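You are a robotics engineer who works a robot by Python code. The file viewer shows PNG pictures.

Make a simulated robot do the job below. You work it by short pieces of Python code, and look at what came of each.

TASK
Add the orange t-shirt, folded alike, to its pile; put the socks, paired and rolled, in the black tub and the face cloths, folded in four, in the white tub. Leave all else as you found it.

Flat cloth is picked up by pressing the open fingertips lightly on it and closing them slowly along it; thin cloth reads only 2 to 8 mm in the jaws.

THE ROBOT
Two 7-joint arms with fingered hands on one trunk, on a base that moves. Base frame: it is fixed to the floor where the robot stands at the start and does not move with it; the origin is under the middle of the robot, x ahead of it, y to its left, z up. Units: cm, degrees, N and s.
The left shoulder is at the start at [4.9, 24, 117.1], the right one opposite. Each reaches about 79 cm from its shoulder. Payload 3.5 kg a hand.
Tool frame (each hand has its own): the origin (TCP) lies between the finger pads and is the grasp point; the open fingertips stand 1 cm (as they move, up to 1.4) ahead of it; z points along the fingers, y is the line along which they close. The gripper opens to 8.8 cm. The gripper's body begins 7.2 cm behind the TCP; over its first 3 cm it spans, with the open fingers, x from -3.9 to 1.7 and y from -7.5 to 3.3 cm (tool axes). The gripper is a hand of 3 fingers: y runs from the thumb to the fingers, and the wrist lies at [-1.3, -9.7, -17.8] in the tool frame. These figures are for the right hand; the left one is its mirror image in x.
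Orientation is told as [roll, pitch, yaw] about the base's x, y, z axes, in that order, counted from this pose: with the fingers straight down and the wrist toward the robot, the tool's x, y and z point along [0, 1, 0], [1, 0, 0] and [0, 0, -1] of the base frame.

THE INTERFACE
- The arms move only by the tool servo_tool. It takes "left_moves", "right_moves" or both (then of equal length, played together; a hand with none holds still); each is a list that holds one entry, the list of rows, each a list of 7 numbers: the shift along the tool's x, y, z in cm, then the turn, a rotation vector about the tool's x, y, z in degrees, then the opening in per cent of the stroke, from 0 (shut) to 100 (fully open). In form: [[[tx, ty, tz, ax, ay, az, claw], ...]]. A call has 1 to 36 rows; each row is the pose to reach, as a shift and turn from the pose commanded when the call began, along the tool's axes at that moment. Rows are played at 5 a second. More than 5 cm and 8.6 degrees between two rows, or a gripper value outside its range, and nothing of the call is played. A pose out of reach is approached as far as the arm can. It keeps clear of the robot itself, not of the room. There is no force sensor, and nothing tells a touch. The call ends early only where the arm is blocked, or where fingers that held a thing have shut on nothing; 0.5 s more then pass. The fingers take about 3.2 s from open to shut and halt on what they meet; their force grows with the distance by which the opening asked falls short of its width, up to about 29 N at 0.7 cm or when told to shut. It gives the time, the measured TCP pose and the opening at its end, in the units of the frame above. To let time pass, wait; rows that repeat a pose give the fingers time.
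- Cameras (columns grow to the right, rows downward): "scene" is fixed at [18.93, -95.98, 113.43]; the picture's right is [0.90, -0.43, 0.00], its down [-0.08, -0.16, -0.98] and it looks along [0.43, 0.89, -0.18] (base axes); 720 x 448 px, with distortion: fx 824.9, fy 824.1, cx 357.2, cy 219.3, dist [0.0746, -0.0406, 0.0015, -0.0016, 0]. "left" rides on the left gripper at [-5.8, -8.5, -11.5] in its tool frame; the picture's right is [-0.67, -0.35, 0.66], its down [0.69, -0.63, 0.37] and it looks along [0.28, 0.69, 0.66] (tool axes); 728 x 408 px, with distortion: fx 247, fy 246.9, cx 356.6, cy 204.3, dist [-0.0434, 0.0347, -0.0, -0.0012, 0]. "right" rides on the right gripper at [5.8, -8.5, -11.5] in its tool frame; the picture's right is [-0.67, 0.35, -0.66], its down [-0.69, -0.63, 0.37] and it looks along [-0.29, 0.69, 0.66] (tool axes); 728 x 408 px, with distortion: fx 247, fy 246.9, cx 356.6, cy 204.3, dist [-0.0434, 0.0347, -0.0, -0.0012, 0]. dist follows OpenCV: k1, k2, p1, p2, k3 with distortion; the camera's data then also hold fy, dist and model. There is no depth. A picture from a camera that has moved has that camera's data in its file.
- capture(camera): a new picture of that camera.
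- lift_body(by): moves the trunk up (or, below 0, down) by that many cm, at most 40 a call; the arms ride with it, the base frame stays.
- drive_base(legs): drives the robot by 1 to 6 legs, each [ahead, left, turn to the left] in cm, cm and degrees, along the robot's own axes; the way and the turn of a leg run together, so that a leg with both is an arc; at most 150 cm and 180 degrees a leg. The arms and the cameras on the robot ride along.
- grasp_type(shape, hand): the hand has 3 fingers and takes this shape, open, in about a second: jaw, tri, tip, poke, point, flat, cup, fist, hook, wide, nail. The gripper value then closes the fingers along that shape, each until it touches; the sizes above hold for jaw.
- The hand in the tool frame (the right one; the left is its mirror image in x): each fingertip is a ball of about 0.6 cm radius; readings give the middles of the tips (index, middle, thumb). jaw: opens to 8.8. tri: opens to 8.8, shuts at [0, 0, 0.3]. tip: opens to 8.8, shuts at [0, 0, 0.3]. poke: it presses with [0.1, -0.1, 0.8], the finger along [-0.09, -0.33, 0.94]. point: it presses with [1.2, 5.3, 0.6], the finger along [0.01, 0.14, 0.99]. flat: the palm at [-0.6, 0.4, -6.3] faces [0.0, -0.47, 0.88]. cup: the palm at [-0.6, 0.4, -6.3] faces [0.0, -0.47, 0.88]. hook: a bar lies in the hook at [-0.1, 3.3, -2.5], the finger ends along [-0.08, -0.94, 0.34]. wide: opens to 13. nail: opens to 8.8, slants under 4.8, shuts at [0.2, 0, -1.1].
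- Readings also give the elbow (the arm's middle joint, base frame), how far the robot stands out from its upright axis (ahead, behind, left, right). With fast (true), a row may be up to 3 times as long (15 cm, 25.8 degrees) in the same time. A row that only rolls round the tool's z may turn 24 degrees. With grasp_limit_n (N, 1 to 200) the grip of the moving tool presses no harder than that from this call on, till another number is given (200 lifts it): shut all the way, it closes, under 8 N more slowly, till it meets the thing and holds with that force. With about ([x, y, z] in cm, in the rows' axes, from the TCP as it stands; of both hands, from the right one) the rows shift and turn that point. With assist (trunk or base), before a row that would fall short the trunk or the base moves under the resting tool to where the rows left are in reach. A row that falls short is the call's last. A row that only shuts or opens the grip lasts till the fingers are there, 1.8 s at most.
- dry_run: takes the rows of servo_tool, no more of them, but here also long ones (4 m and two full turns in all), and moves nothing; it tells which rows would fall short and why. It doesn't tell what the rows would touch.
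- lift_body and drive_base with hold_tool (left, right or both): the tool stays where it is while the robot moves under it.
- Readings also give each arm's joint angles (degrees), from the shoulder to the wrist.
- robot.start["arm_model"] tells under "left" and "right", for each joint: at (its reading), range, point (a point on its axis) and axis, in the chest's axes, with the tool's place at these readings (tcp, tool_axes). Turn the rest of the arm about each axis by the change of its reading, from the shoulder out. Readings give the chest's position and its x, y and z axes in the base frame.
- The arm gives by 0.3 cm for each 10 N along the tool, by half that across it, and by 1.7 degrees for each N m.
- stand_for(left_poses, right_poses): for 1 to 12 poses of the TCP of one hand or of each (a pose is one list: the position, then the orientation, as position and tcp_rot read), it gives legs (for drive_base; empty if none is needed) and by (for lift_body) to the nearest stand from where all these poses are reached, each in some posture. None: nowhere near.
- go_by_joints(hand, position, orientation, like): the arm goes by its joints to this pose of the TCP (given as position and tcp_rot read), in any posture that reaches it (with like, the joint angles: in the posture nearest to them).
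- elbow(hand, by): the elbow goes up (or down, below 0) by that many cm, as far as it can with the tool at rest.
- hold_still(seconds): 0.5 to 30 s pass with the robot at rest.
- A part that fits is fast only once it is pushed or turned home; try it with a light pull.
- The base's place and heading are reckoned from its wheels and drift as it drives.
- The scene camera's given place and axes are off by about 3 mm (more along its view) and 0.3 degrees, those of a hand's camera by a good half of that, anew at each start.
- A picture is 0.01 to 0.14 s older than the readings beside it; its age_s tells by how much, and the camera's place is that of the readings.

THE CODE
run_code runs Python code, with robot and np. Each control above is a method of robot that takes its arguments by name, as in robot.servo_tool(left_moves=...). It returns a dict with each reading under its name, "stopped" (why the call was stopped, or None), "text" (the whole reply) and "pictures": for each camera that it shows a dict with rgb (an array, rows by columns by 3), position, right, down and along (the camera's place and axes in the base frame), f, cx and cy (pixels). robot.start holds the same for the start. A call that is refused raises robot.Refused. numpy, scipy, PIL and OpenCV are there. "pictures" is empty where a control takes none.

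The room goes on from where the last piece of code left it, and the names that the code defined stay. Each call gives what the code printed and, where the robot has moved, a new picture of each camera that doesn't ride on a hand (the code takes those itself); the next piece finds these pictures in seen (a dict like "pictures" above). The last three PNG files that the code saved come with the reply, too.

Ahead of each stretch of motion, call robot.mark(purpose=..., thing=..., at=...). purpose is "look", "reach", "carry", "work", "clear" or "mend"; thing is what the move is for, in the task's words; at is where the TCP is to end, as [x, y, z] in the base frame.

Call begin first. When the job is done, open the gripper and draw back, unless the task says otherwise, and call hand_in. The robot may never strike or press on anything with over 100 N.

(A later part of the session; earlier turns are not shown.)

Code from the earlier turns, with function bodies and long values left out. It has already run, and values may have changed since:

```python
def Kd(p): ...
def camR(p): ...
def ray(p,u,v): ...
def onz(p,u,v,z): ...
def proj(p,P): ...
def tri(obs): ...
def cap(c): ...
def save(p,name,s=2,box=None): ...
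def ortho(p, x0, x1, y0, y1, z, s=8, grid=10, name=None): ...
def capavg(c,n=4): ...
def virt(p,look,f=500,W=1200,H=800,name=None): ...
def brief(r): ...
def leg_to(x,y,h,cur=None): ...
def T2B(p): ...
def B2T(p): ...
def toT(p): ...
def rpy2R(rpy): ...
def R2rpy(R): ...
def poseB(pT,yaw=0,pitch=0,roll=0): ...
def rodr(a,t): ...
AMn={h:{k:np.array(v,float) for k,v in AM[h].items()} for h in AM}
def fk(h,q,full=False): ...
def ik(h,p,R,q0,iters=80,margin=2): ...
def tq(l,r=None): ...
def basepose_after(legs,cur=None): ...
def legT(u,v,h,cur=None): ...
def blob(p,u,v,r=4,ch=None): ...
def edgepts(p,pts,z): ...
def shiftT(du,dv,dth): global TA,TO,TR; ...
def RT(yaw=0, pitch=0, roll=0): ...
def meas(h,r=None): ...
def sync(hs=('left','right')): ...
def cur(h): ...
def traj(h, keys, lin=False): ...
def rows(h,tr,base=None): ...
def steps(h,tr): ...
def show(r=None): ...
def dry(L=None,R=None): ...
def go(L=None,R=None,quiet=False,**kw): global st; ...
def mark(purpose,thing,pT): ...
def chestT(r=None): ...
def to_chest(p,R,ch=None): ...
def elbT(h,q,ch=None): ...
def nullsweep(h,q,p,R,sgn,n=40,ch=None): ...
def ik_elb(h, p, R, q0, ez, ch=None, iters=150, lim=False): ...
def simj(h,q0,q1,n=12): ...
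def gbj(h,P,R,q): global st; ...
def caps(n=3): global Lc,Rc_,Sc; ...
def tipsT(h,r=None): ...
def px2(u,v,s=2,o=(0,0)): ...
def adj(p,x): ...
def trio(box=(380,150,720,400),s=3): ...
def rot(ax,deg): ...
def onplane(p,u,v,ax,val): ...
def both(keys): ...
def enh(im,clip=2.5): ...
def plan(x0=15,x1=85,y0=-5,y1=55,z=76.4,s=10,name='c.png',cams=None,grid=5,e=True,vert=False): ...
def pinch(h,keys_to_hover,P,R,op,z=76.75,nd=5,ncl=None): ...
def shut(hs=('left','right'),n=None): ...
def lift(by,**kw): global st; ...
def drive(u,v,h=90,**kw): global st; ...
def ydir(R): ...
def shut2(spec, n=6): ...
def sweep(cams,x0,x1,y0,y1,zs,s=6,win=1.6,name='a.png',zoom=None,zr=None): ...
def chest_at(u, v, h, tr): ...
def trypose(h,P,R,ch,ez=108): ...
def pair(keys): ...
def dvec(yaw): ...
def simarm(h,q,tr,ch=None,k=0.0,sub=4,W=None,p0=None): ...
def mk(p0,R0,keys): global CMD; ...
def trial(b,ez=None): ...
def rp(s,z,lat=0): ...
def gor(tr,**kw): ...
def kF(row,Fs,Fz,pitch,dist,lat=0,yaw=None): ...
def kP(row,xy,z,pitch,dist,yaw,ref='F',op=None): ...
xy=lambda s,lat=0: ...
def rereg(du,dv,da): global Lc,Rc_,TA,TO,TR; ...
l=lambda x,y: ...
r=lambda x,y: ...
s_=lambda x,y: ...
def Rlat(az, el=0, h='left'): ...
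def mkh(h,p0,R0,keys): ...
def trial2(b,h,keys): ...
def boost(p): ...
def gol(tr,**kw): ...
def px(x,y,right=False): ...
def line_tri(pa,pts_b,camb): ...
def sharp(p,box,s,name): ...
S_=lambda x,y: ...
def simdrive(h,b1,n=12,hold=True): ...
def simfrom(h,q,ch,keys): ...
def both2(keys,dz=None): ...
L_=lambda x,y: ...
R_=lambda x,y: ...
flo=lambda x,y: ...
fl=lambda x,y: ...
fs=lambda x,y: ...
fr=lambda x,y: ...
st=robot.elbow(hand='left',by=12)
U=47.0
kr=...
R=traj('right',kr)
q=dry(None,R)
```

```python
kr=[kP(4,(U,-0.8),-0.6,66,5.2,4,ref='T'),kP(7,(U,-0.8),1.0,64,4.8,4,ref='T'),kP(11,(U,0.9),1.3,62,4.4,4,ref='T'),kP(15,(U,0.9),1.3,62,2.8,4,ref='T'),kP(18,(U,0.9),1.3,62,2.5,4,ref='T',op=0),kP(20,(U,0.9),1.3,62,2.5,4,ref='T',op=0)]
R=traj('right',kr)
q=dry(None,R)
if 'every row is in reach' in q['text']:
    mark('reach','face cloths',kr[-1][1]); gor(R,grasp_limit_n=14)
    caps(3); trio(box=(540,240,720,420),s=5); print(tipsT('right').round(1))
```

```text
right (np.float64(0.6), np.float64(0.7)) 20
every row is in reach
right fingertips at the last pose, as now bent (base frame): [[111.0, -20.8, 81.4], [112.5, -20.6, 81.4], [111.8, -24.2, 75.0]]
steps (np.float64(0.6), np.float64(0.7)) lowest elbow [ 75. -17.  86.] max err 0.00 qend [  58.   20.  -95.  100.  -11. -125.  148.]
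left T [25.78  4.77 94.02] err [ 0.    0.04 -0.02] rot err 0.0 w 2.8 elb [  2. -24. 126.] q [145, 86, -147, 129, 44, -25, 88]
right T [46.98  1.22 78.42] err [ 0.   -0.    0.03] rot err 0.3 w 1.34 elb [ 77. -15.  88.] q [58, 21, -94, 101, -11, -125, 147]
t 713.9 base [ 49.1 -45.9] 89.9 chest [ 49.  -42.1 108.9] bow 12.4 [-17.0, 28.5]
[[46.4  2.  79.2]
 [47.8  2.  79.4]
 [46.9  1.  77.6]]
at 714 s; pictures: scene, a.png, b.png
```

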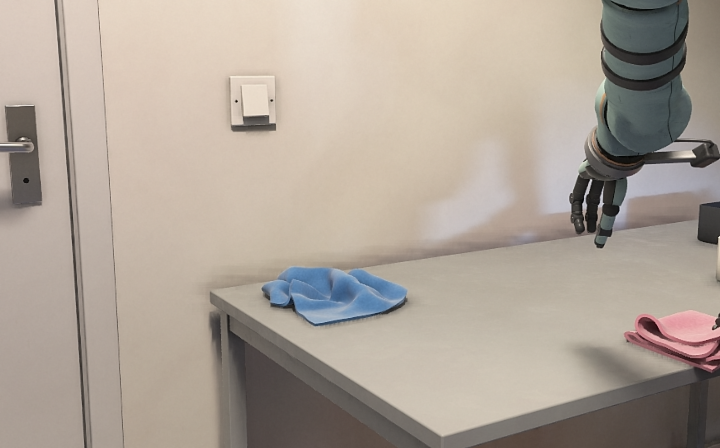

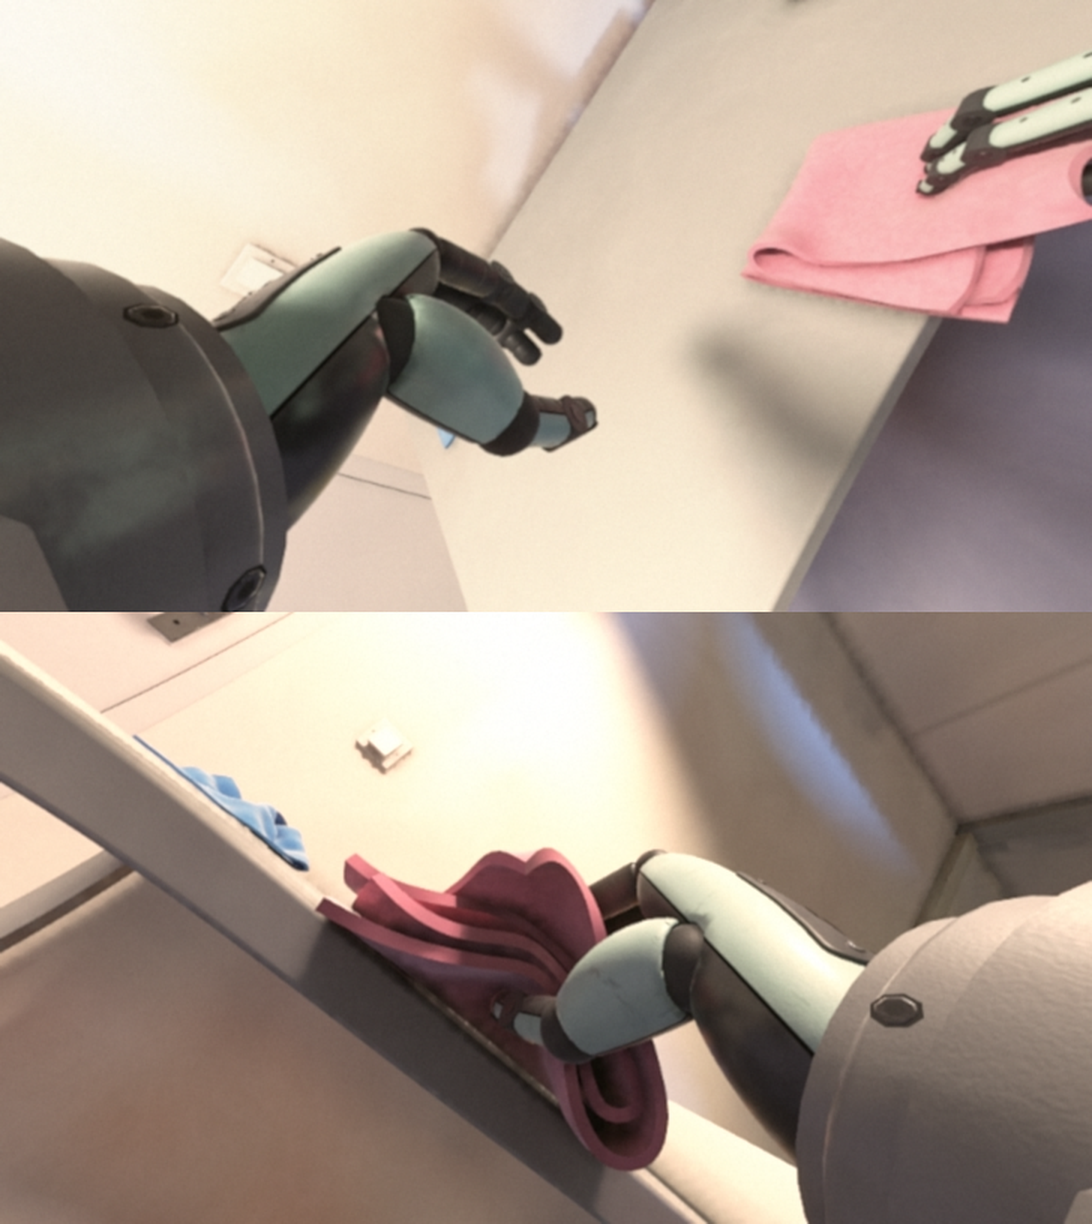

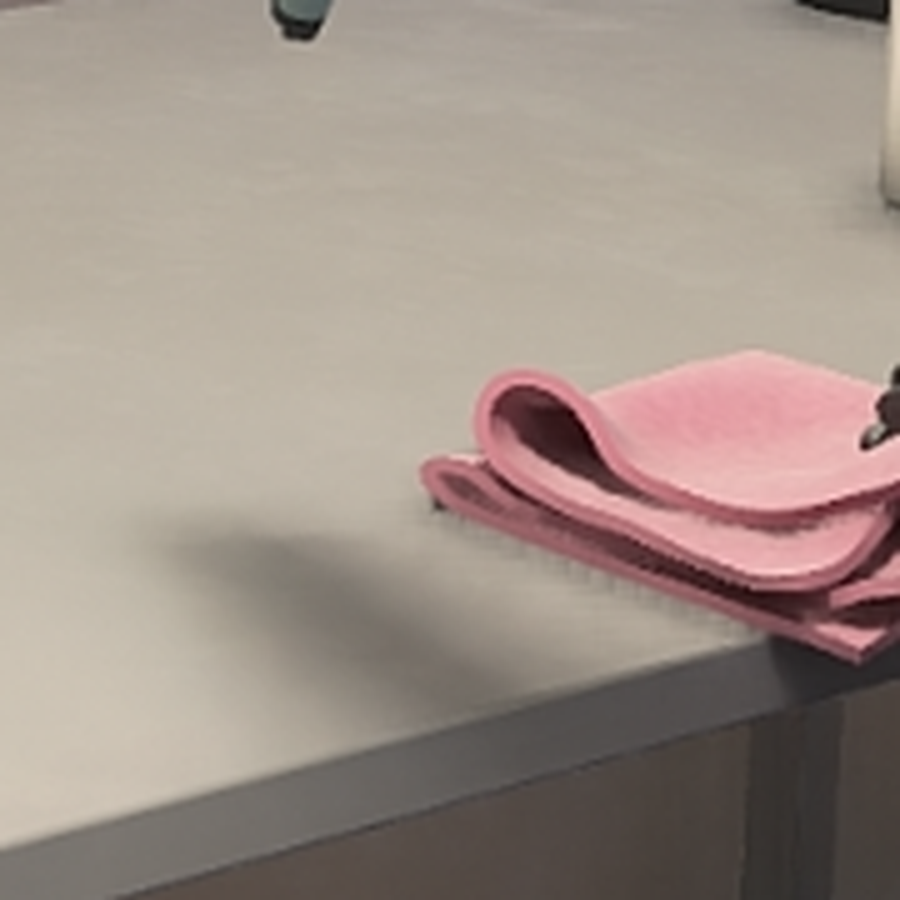

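```python
kr=[(4,[47,2.2,81.5],RT(4,54),0),(10,[48,6,89],RT(4,33),0),(15,[52,9,96],RT(4,16),0),(22,[66,13,101],RT(3,14),0),(30,[84,18,102],RT(1,18),0),(34,[89,19.5,101],RT(0,21),0)]
R=traj('right',kr)
q=dry(None,R)
o=simarm('right',st['right_joint angles'],R); print([x[1].round(0).tolist() for x in o[::4]],o[-1][0].round(0))
if 'every row is in reach' in q['text']:
    mark('carry','face cloths',kr[-1][1]); gor(R)
    caps(3); trio(box=(540,140,720,380),s=4); plan(70,110,-5,35,z=78,s=14,name='c.png')
```

```text
right (np.float64(2.6), np.float64(3.5)) 34
every row is in reach
right fingertips at the last pose, as now bent (base frame): [[152.6, -1.8, 101.0], [154.0, -1.7, 101.2], [153.0, -3.6, 100.6]]
[[77.0, -15.0, 88.0], [78.0, -13.0, 90.0], [79.0, -11.0, 94.0], [80.0, -9.0, 97.0], [83.0, -9.0, 101.0], [89.0, -12.0, 102.0], [94.0, -16.0, 102.0], [97.0, -19.0, 103.0], [97.0, -20.0, 102.0]] [ 50.  67.  -9.  92.  73. -75.  43.]
steps (np.float64(2.6), np.float64(3.5)) lowest elbow [ 77. -15.  88.] max err 0.00 qend [ 50.  67.  -9.  92.  73. -75.  43.]
left T [25.91  4.78 94.05] err [0.13 0.05 0.01] rot err 0.1 w 2.8 elb [  2. -24. 126.] q [145, 86, -147, 129, 44, -25, 88]
right T [ 89.02  19.59 100.9 ] err [ 0.02  0.09 -0.1 ] rot err 0.3 w 0.67 elb [ 98. -21. 102.] q [51, 68, -10, 93, 74, -75, 44]
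t 721.7 base [ 49.1 -45.9] 89.9 chest [ 49.1 -42.  108.9] bow 12.5 [-17.0, 28.5]
at 722 s; pictures: scene, a.png, b.png, c.png
```

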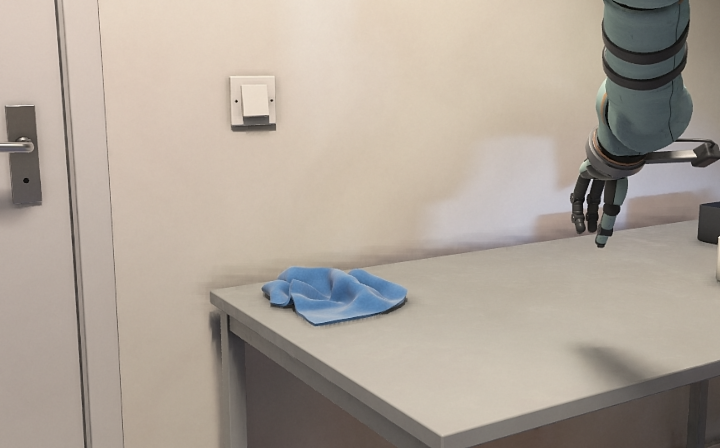

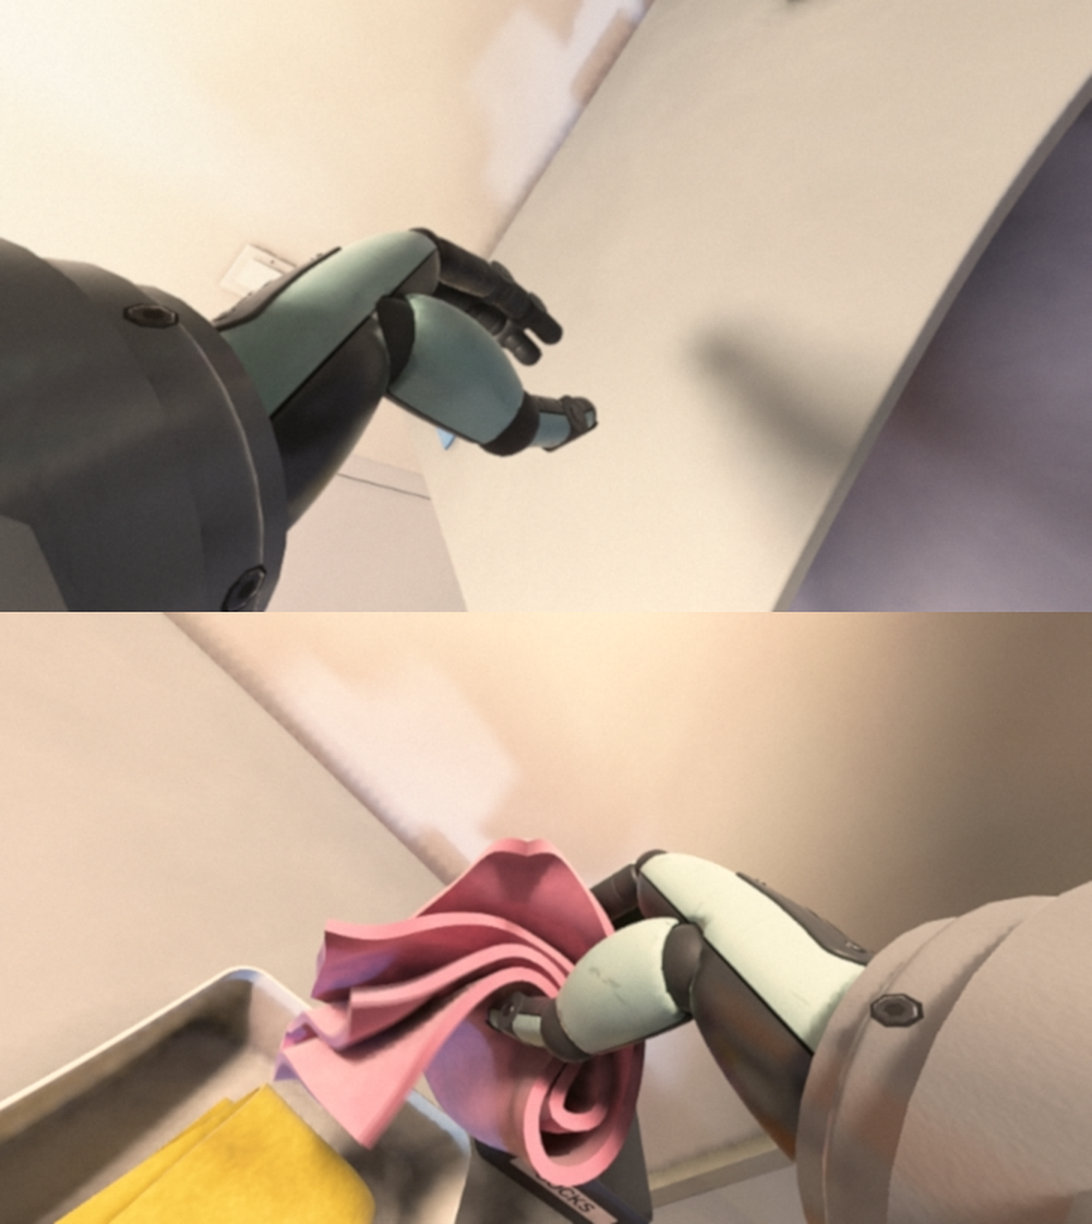

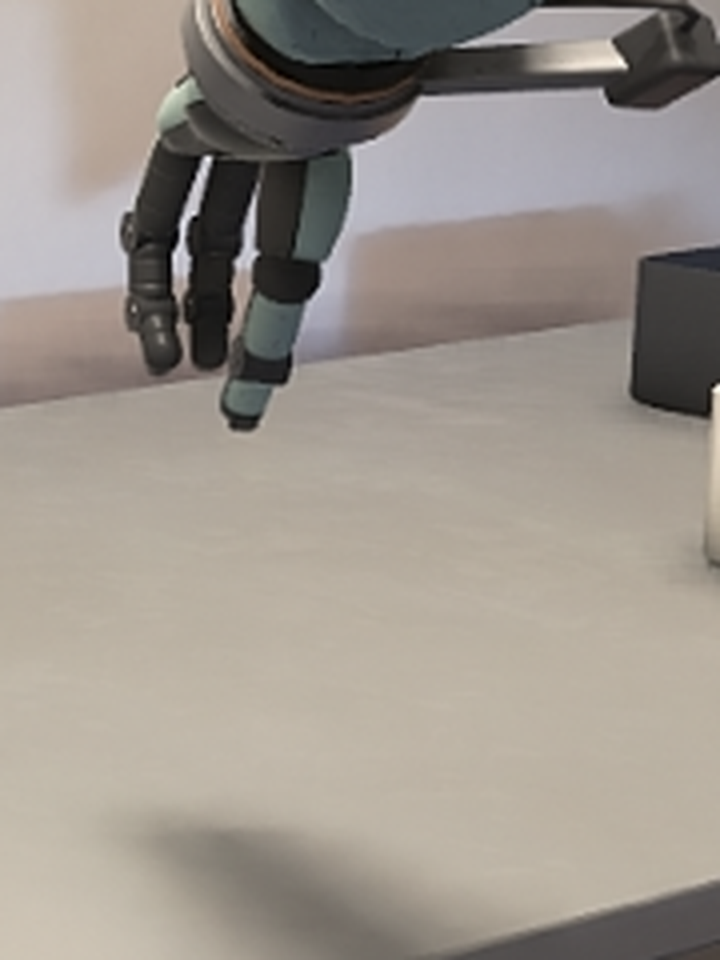

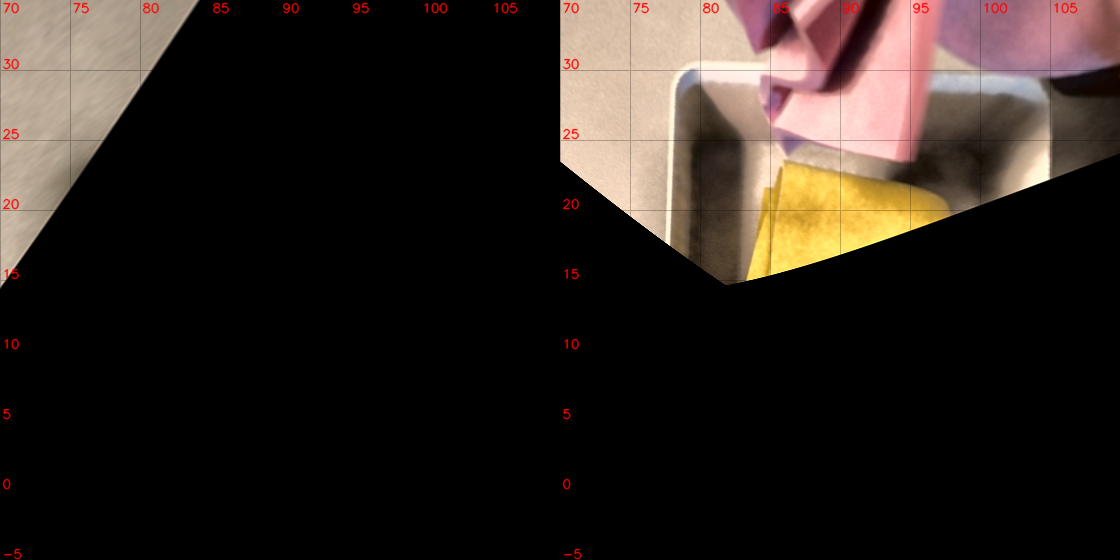

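```python
for z in (89,90,91,92): print(z,onz(Rc_,*px(278,1078,True),z).round(1),onz(Rc_,*px(290,1025,True),z).round(1))
print(Rc_['position'])
Rprev=dict(Rc_)
kr=[(6,[89.4,20.0,94.0],RT(0,23),0)]
R=traj('right',kr)
mark('carry','face cloths',kr[-1][1]); gor(R)
caps(3); sharp(Rc_,(100,130,460,408),3,'a.png'); plan(70,110,0,35,z=79,s=14,name='c.png',cams=[Rc_])
```

```text
89 [85.3 18.2 89. ] [84.  20.7 89. ]
90 [85.2 17.7 90. ] [84. 20. 90.]
91 [85.1 17.1 91. ] [83.9 19.3 91. ]
92 [85.  16.6 92. ] [83.9 18.7 92. ]
[ 83.2577547    7.50577386 108.74      ]
steps (np.float64(1.2), np.float64(0.3)) lowest elbow [ 97. -22.  98.] max err 0.00 qend [ 42.  63. -10.  92.  63. -63.  40.]
left T [25.91  4.77 94.06] err [0.13 0.04 0.02] rot err 0.1 w 2.8 elb [  2. -24. 126.] q [145, 86, -147, 129, 44, -25, 88]
right T [89.42 20.03 93.94] err [ 0.02  0.03 -0.06] rot err 0.3 w 0.67 elb [ 97. -23.  98.] q [42, 63, -10, 93, 63, -63, 40]
t 723.7 base [ 49.1 -45.9] 89.9 chest [ 49.1 -42.  108.9] bow 12.5 [-17.0, 28.5]
at 724 s; pictures: scene, a.png, c.png
```

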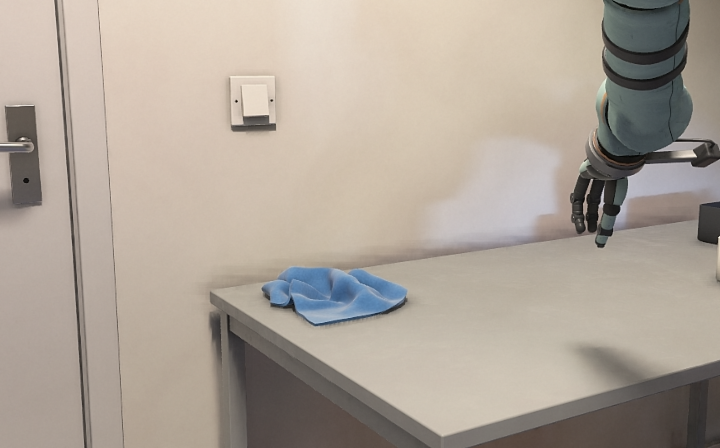

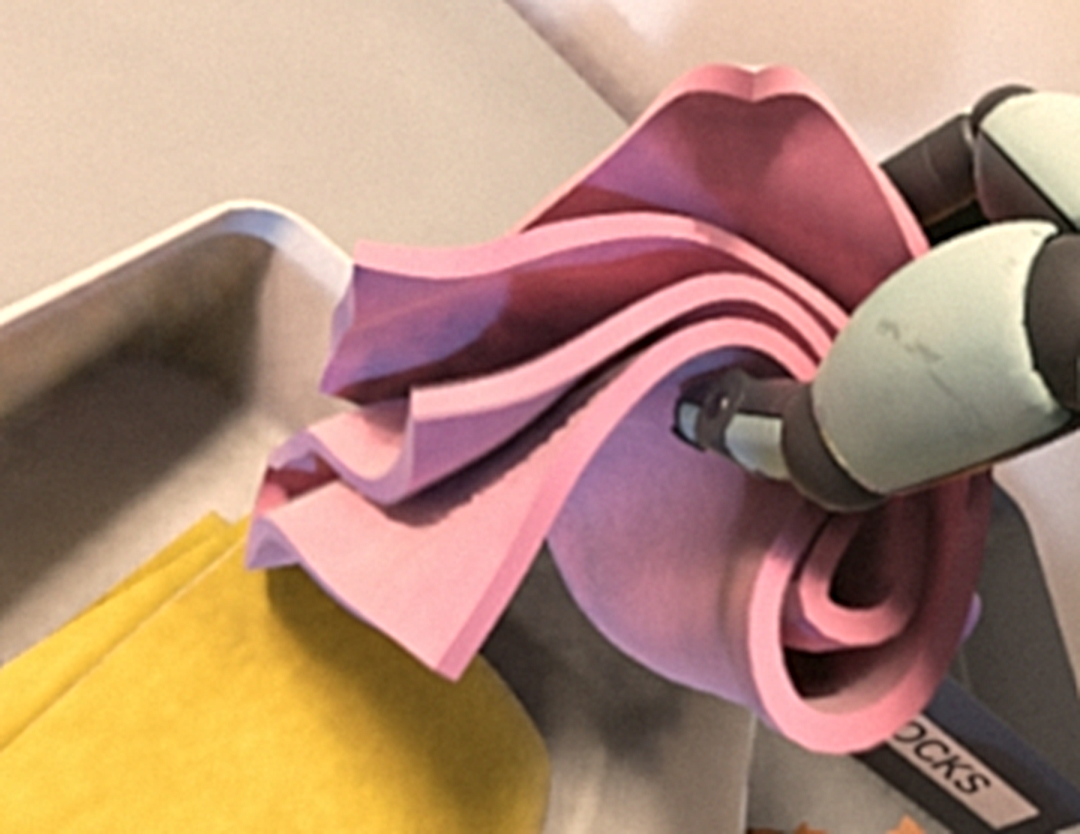

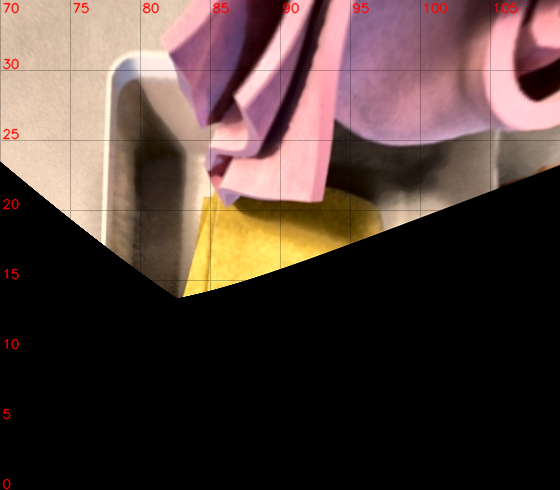

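```python
kr=[(3,[89.6,21.8,91.8],RT(0,28),0),(5,[89.6,21.4,90.0],RT(0,28),0),(8,[89.6,18.8,88.4],RT(0,26),0),(12,[89.6,15.0,86.4],RT(0,20),0)]
R=traj('right',kr)
mark('carry','face cloths',kr[-1][1]); gor(R)
caps(3); sharp(Rc_,(100,100,500,408),3,'a.png'); plan(70,110,0,35,z=80,s=14,name='c.png',cams=[Rc_])
```

```text
steps (np.float64(1.2), np.float64(1.7)) lowest elbow [ 97. -25.  94.] max err 0.00 qend [ 28.  62.  -7. 100.  57. -58.  43.]
left T [25.9   4.77 94.06] err [0.12 0.04 0.02] rot err 0.1 w 2.8 elb [  2. -24. 126.] q [145, 86, -147, 129, 44, -25, 88]
right T [89.58 15.09 86.36] err [-0.02  0.09 -0.04] rot err 0.0 w 0.67 elb [ 98. -28.  95.] q [28, 62, -7, 100, 57, -58, 43]
t 726.8 base [ 49.1 -45.9] 89.9 chest [ 49.1 -42.1 108.9] bow 12.5 [-17.0, 28.5]
at 727 s; pictures: scene, a.png, c.png
```

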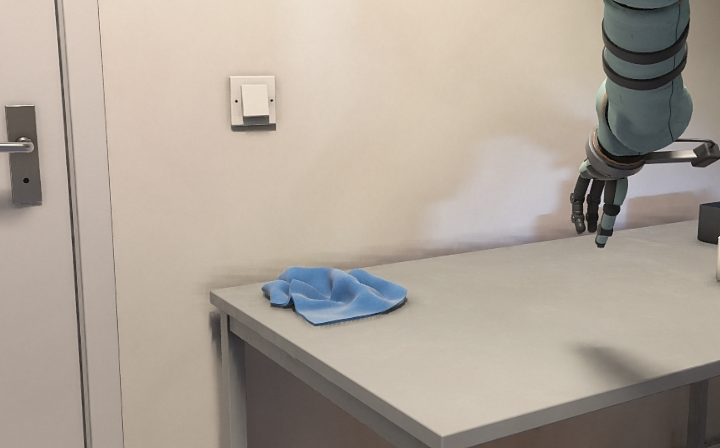

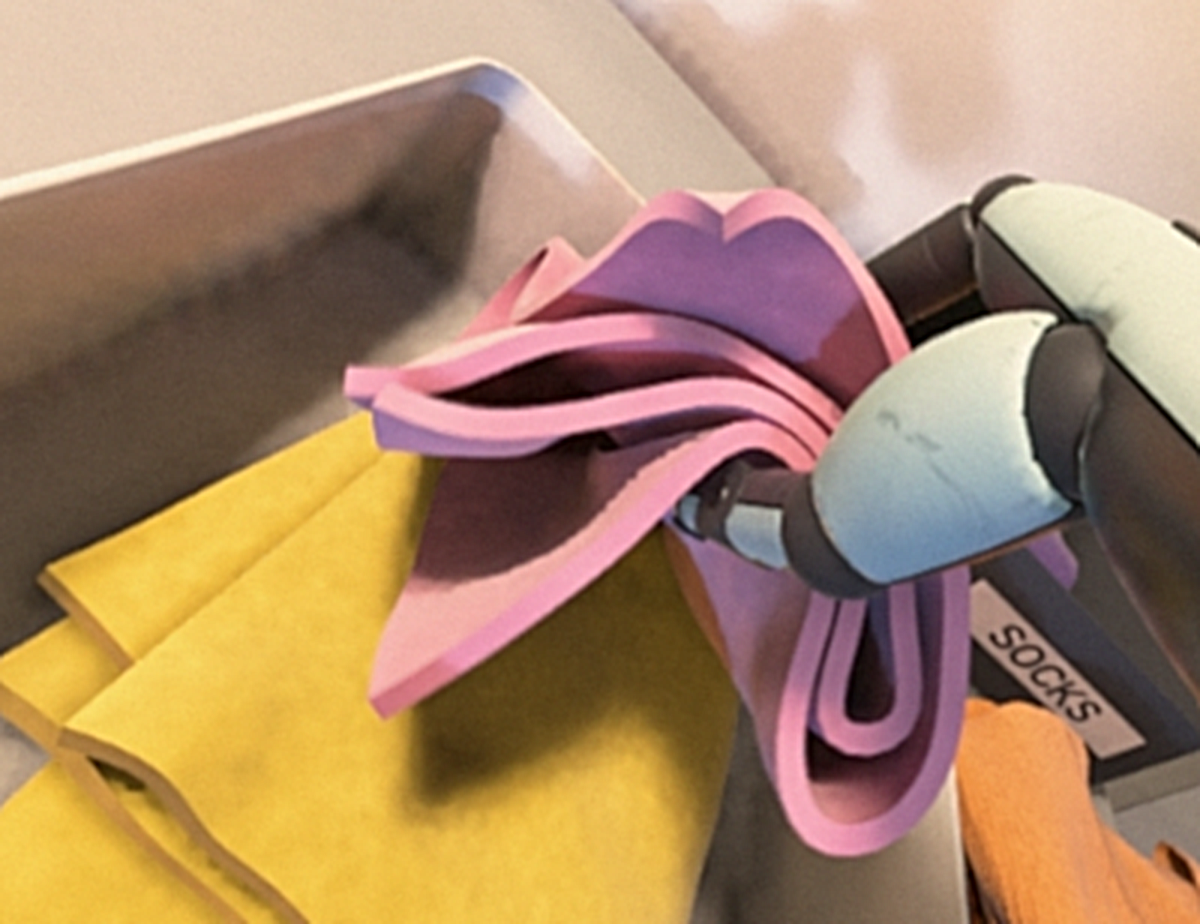

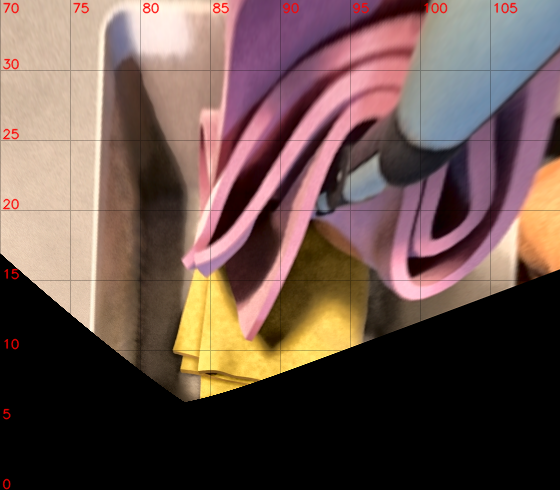

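```python
def onsph(cam,x,y,c,r):
    o=np.array(cam['position']); d=ray(cam,x,y); b=d@(c-o); D=b*b-((c-o)@(c-o)-r*r)
    if D<0: return ('miss',(o+d*b).round(1))
    return (o+d*(b-np.sqrt(D))).round(1),(o+d*(b+np.sqrt(D))).round(1)
c=meas('right')[0]
f3=lambda x,y:(100+x/3,100+y/3)
print('A',onsph(Rc_,*f3(380,705),c,7.6)); print('B',onsph(Rc_,*f3(378,400),c,7.2)); print('C',onsph(Rc_,*f3(348,380),c,7.0)); print('W',onsph(Rc_,*f3(835,845),c,7.4))
print('yellow near', [onz(Rc_,*f3(*p),78).round(1) for p in [(45,570),(65,735),(300,920),(700,900),(735,700)]])
```

```text
A (array([86.6,  8.4, 84.6]), array([87.6, 10.4, 80.7]))
B (array([83.9, 10.6, 86.1]), array([84. , 14.5, 81.8]))
C ('miss', array([83.4, 12.4, 84.1]))
W (array([91.5,  8.1, 87.8]), array([95.1, 10.4, 84.7]))
yellow near [array([82.2, 10.9, 78. ]), array([84.3,  9.2, 78. ]), array([89.1,  8.5, 78. ]), array([97.9, 12.1, 78. ]), array([98. , 17.5, 78. ])]
at 727 s; pictures: none, as the robot has not moved
```

```python
kr=[(3,[88.2,13.2,86.2],RT(-3,16),0),(6,[87.0,11.6,85.2],RT(-6,12),0)]
R=traj('right',kr)
mark('carry','face cloths',kr[-1][1]); gor(R)
caps(3); sharp(Rc_,(100,100,500,408),3,'a.png'); plan(70,110,0,35,z=80,s=14,name='c.png',cams=[Rc_])
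```

```text
steps (np.float64(0.8), np.float64(1.7)) lowest elbow [ 98. -27.  95.] max err 0.00 qend [ 28.  62. -10. 108.  58. -76.  60.]
left T [25.89  4.78 94.05] err [0.11 0.05 0.01] rot err 0.1 w 2.8 elb [  2. -24. 126.] q [145, 86, -147, 129, 44, -25, 88]
right T [86.98 11.64 85.15] err [-0.02  0.04 -0.05] rot err 0.3 w 0.64 elb [ 98. -28.  95.] q [28, 62, -9, 109, 58, -76, 60]
t 728.7 base [ 49.1 -45.9] 89.9 chest [ 49.1 -42.1 108.9] bow 12.5 [-17.0, 28.5]
at 729 s; pictures: scene, a.png, c.png
```

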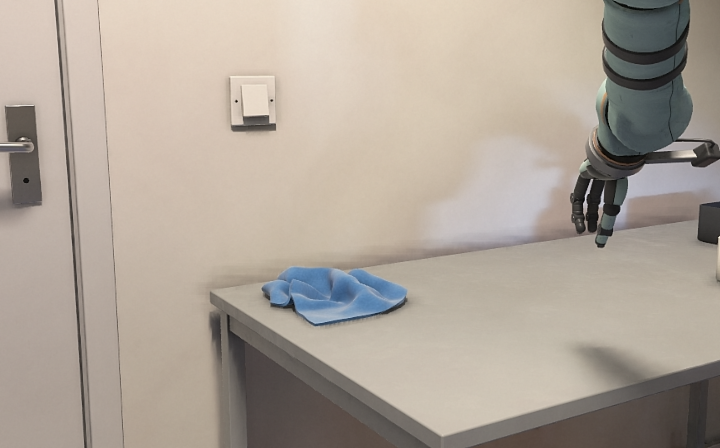

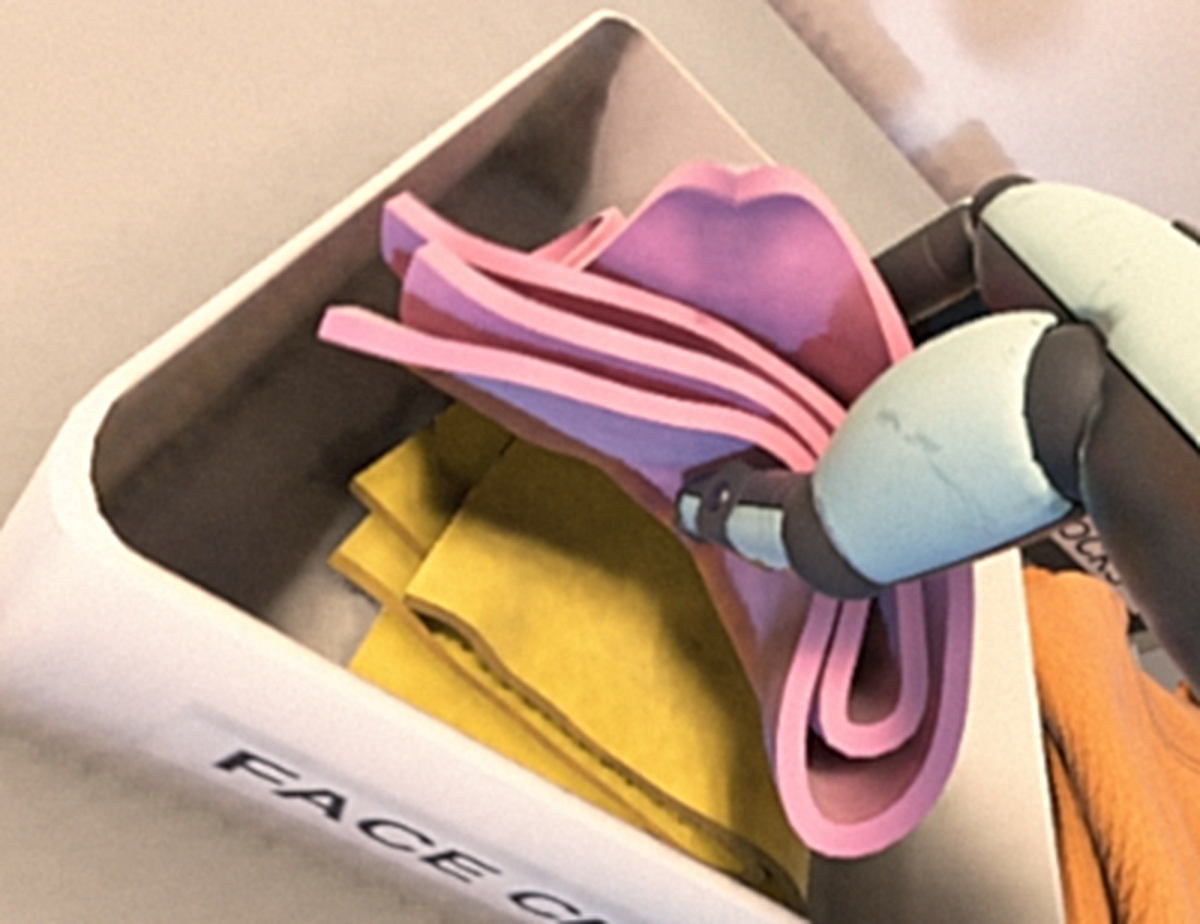

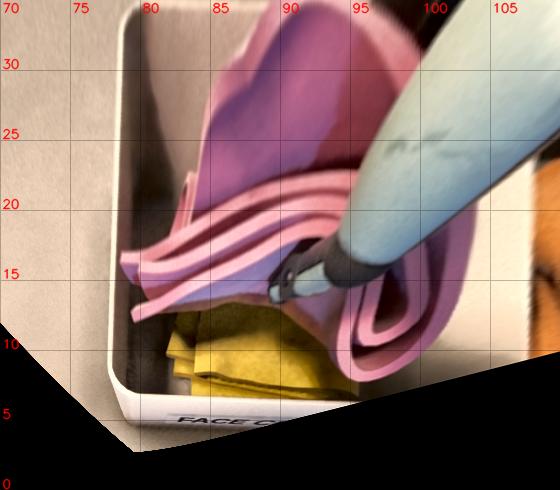

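```python
kr=[(3,[88.4,11.0,83.3],RT(-5,6),0),(6,[89.2,11.3,81.5],RT(-4,6),0),(8,[89.3,12.0,80.5],RT(-4,9),0)]
R=traj('right',kr)
mark('carry','face cloths',kr[-1][1]); gor(R)
caps(3); sharp(Rc_,(100,100,500,408),3,'a.png'); plan(70,110,0,35,z=80,s=14,name='c.png',cams=[Rc_])
```

```text
steps (np.float64(0.9), np.float64(2.0)) lowest elbow [ 98. -28.  94.] max err 0.00 qend [ 27.  60. -11. 100.  58. -67.  49.]
left T [25.88  4.75 94.06] err [0.1  0.02 0.02] rot err 0.1 w 2.8 elb [  2. -24. 126.] q [145, 86, -147, 129, 44, -25, 88]
right T [89.22 12.03 80.54] err [-0.08  0.03  0.04] rot err 0.2 w 0.67 elb [ 98. -28.  94.] q [26, 61, -11, 100, 59, -67, 49]
t 731.0 base [ 49.1 -45.9] 89.9 chest [ 49.1 -42.1 108.9] bow 12.4 [-17.0, 28.5]
at 731 s; pictures: scene, a.png, c.png
```

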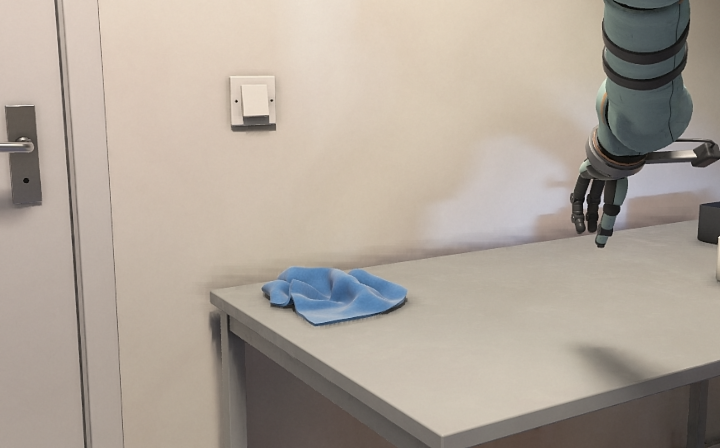

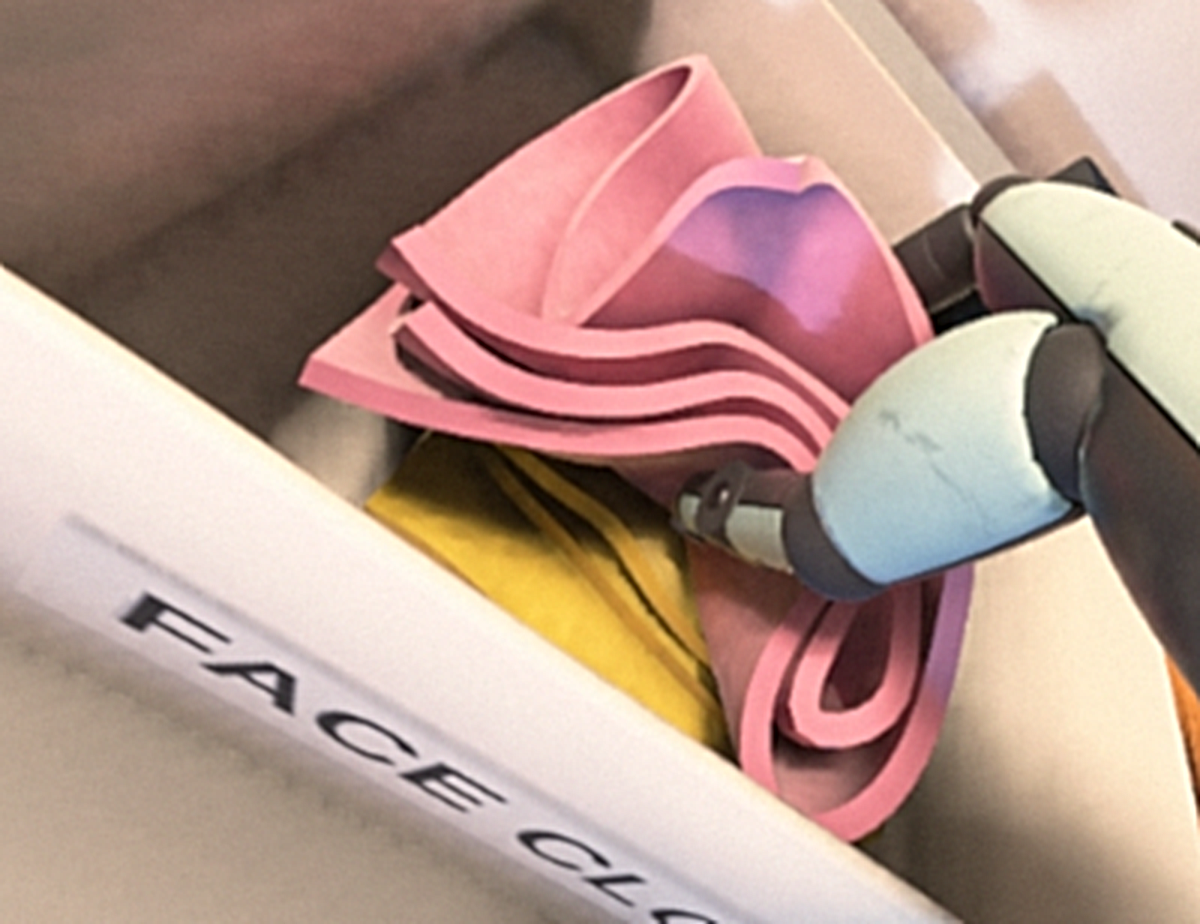

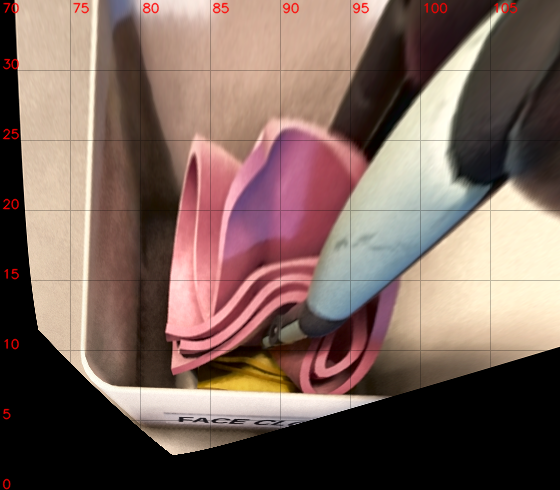

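```python
kr=[(3,[89.2,11.5,80.7],RT(-4,7),22),(7,[89.0,9.9,82.5],RT(-3,-3),24),(10,[88.6,8.8,85.5],RT(-2,-6),24),(15,[88,8.5,94],RT(0,-12),30)]
R=traj('right',kr)
mark('clear','face cloths',kr[-1][1]); gor(R)
caps(3); sharp(Rc_,(100,100,500,408),3,'a.png'); plan(70,110,0,35,z=80,s=18,name='c.png',cams=[Rc_])
```

```text
steps (np.float64(2.1), np.float64(2.5)) lowest elbow [ 98. -28.  94.] max err 0.00 qend [  50.   75.  -18.   97.  104. -105.   59.]
left T [25.9   4.79 94.04] err [0.12 0.06 0.  ] rot err 0.1 w 2.8 elb [  2. -24. 125.] q [145, 86, -147, 129, 44, -25, 88]
right T [87.98  8.56 94.  ] err [-0.02  0.06 -0.  ] rot err 0.3 w 2.77 elb [ 99. -23. 105.] q [50, 76, -18, 98, 105, -105, 60]
t 734.7 base [ 49.1 -45.9] 89.9 chest [ 49.1 -42.  108.8] bow 12.5 [-17.0, 28.5]
at 735 s; pictures: scene, a.png, c.png
```

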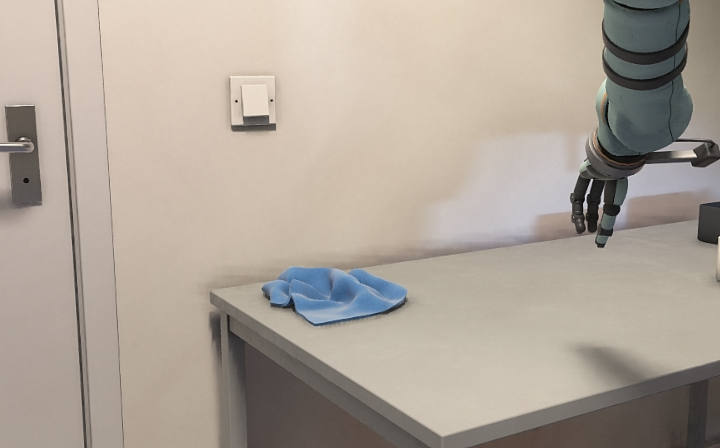

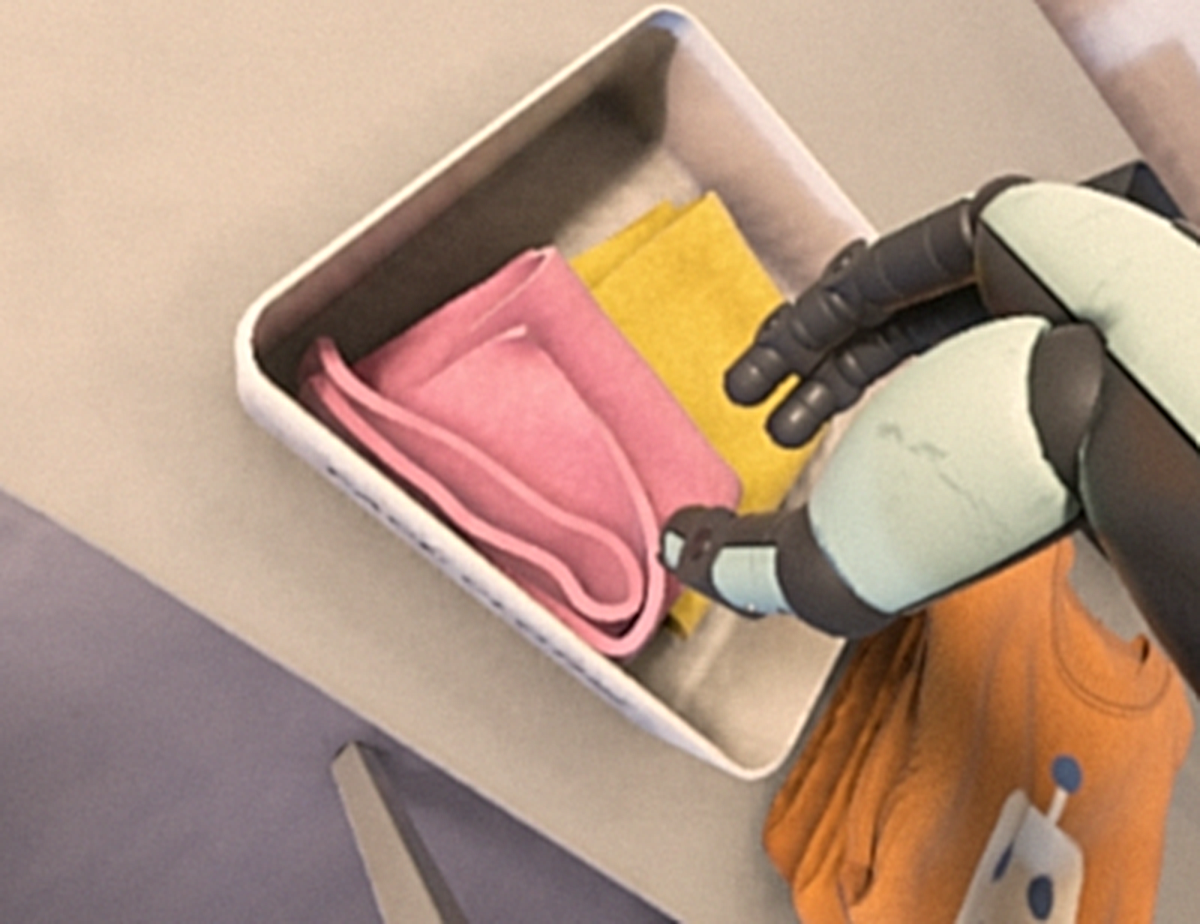

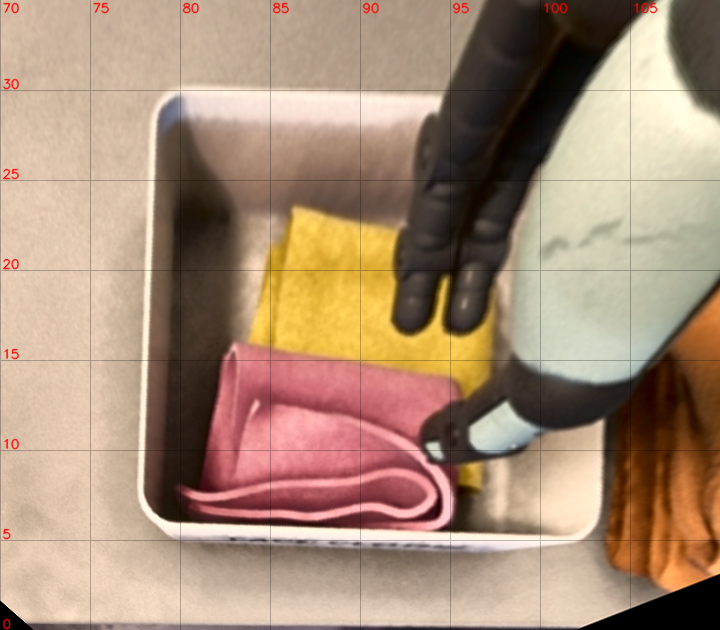

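```python
caps(4); R1=dict(Rc_); sharp(R1,(170,150,400,340),5,'b.png')
kr=[(6,[88.6,16.0,88.5],RT(-3,-22),55)]
R=traj('right',kr)
q=dry(None,R)
if 'every row is in reach' in q['text']:
    mark('mend','face cloths',kr[-1][1]); gor(R)
    caps(4); sharp(Rc_,(140,150,440,408),4,'a.png'); plan(70,110,0,35,z=80,s=18,name='c.png',cams=[Rc_])
    print(R1['position'],Rc_['position'])
```

```text
right (np.float64(1.6), np.float64(1.7)) 6
every row is in reach
right fingertips at the last pose, as now bent (base frame): [[152.3, -4.8, 87.5], [153.7, -4.8, 87.4], [152.8, -8.3, 89.0]]
steps (np.float64(1.6), np.float64(1.7)) lowest elbow [ 93. -14. 103.] max err 0.00 qend [  67.   57.  -29.   64.   98. -109.   49.]
left T [25.89  4.77 94.05] err [0.11 0.04 0.01] rot err 0.1 w 2.8 elb [  2. -24. 125.] q [145, 86, -147, 129, 44, -26, 88]
right T [88.65 16.09 88.46] err [ 0.05  0.09 -0.04] rot err 0.3 w 4.65 elb [ 93. -15. 103.] q [66, 58, -29, 65, 98, -109, 49]
t 737.1 base [ 49.1 -45.9] 89.9 chest [ 49.1 -42.  108.8] bow 12.5 [-17.0, 28.5]
[ 82.28978409   2.63617091 107.12      ] [ 82.74657506  12.71642596 102.37      ]
at 737 s; pictures: scene, b.png, a.png, c.png
```

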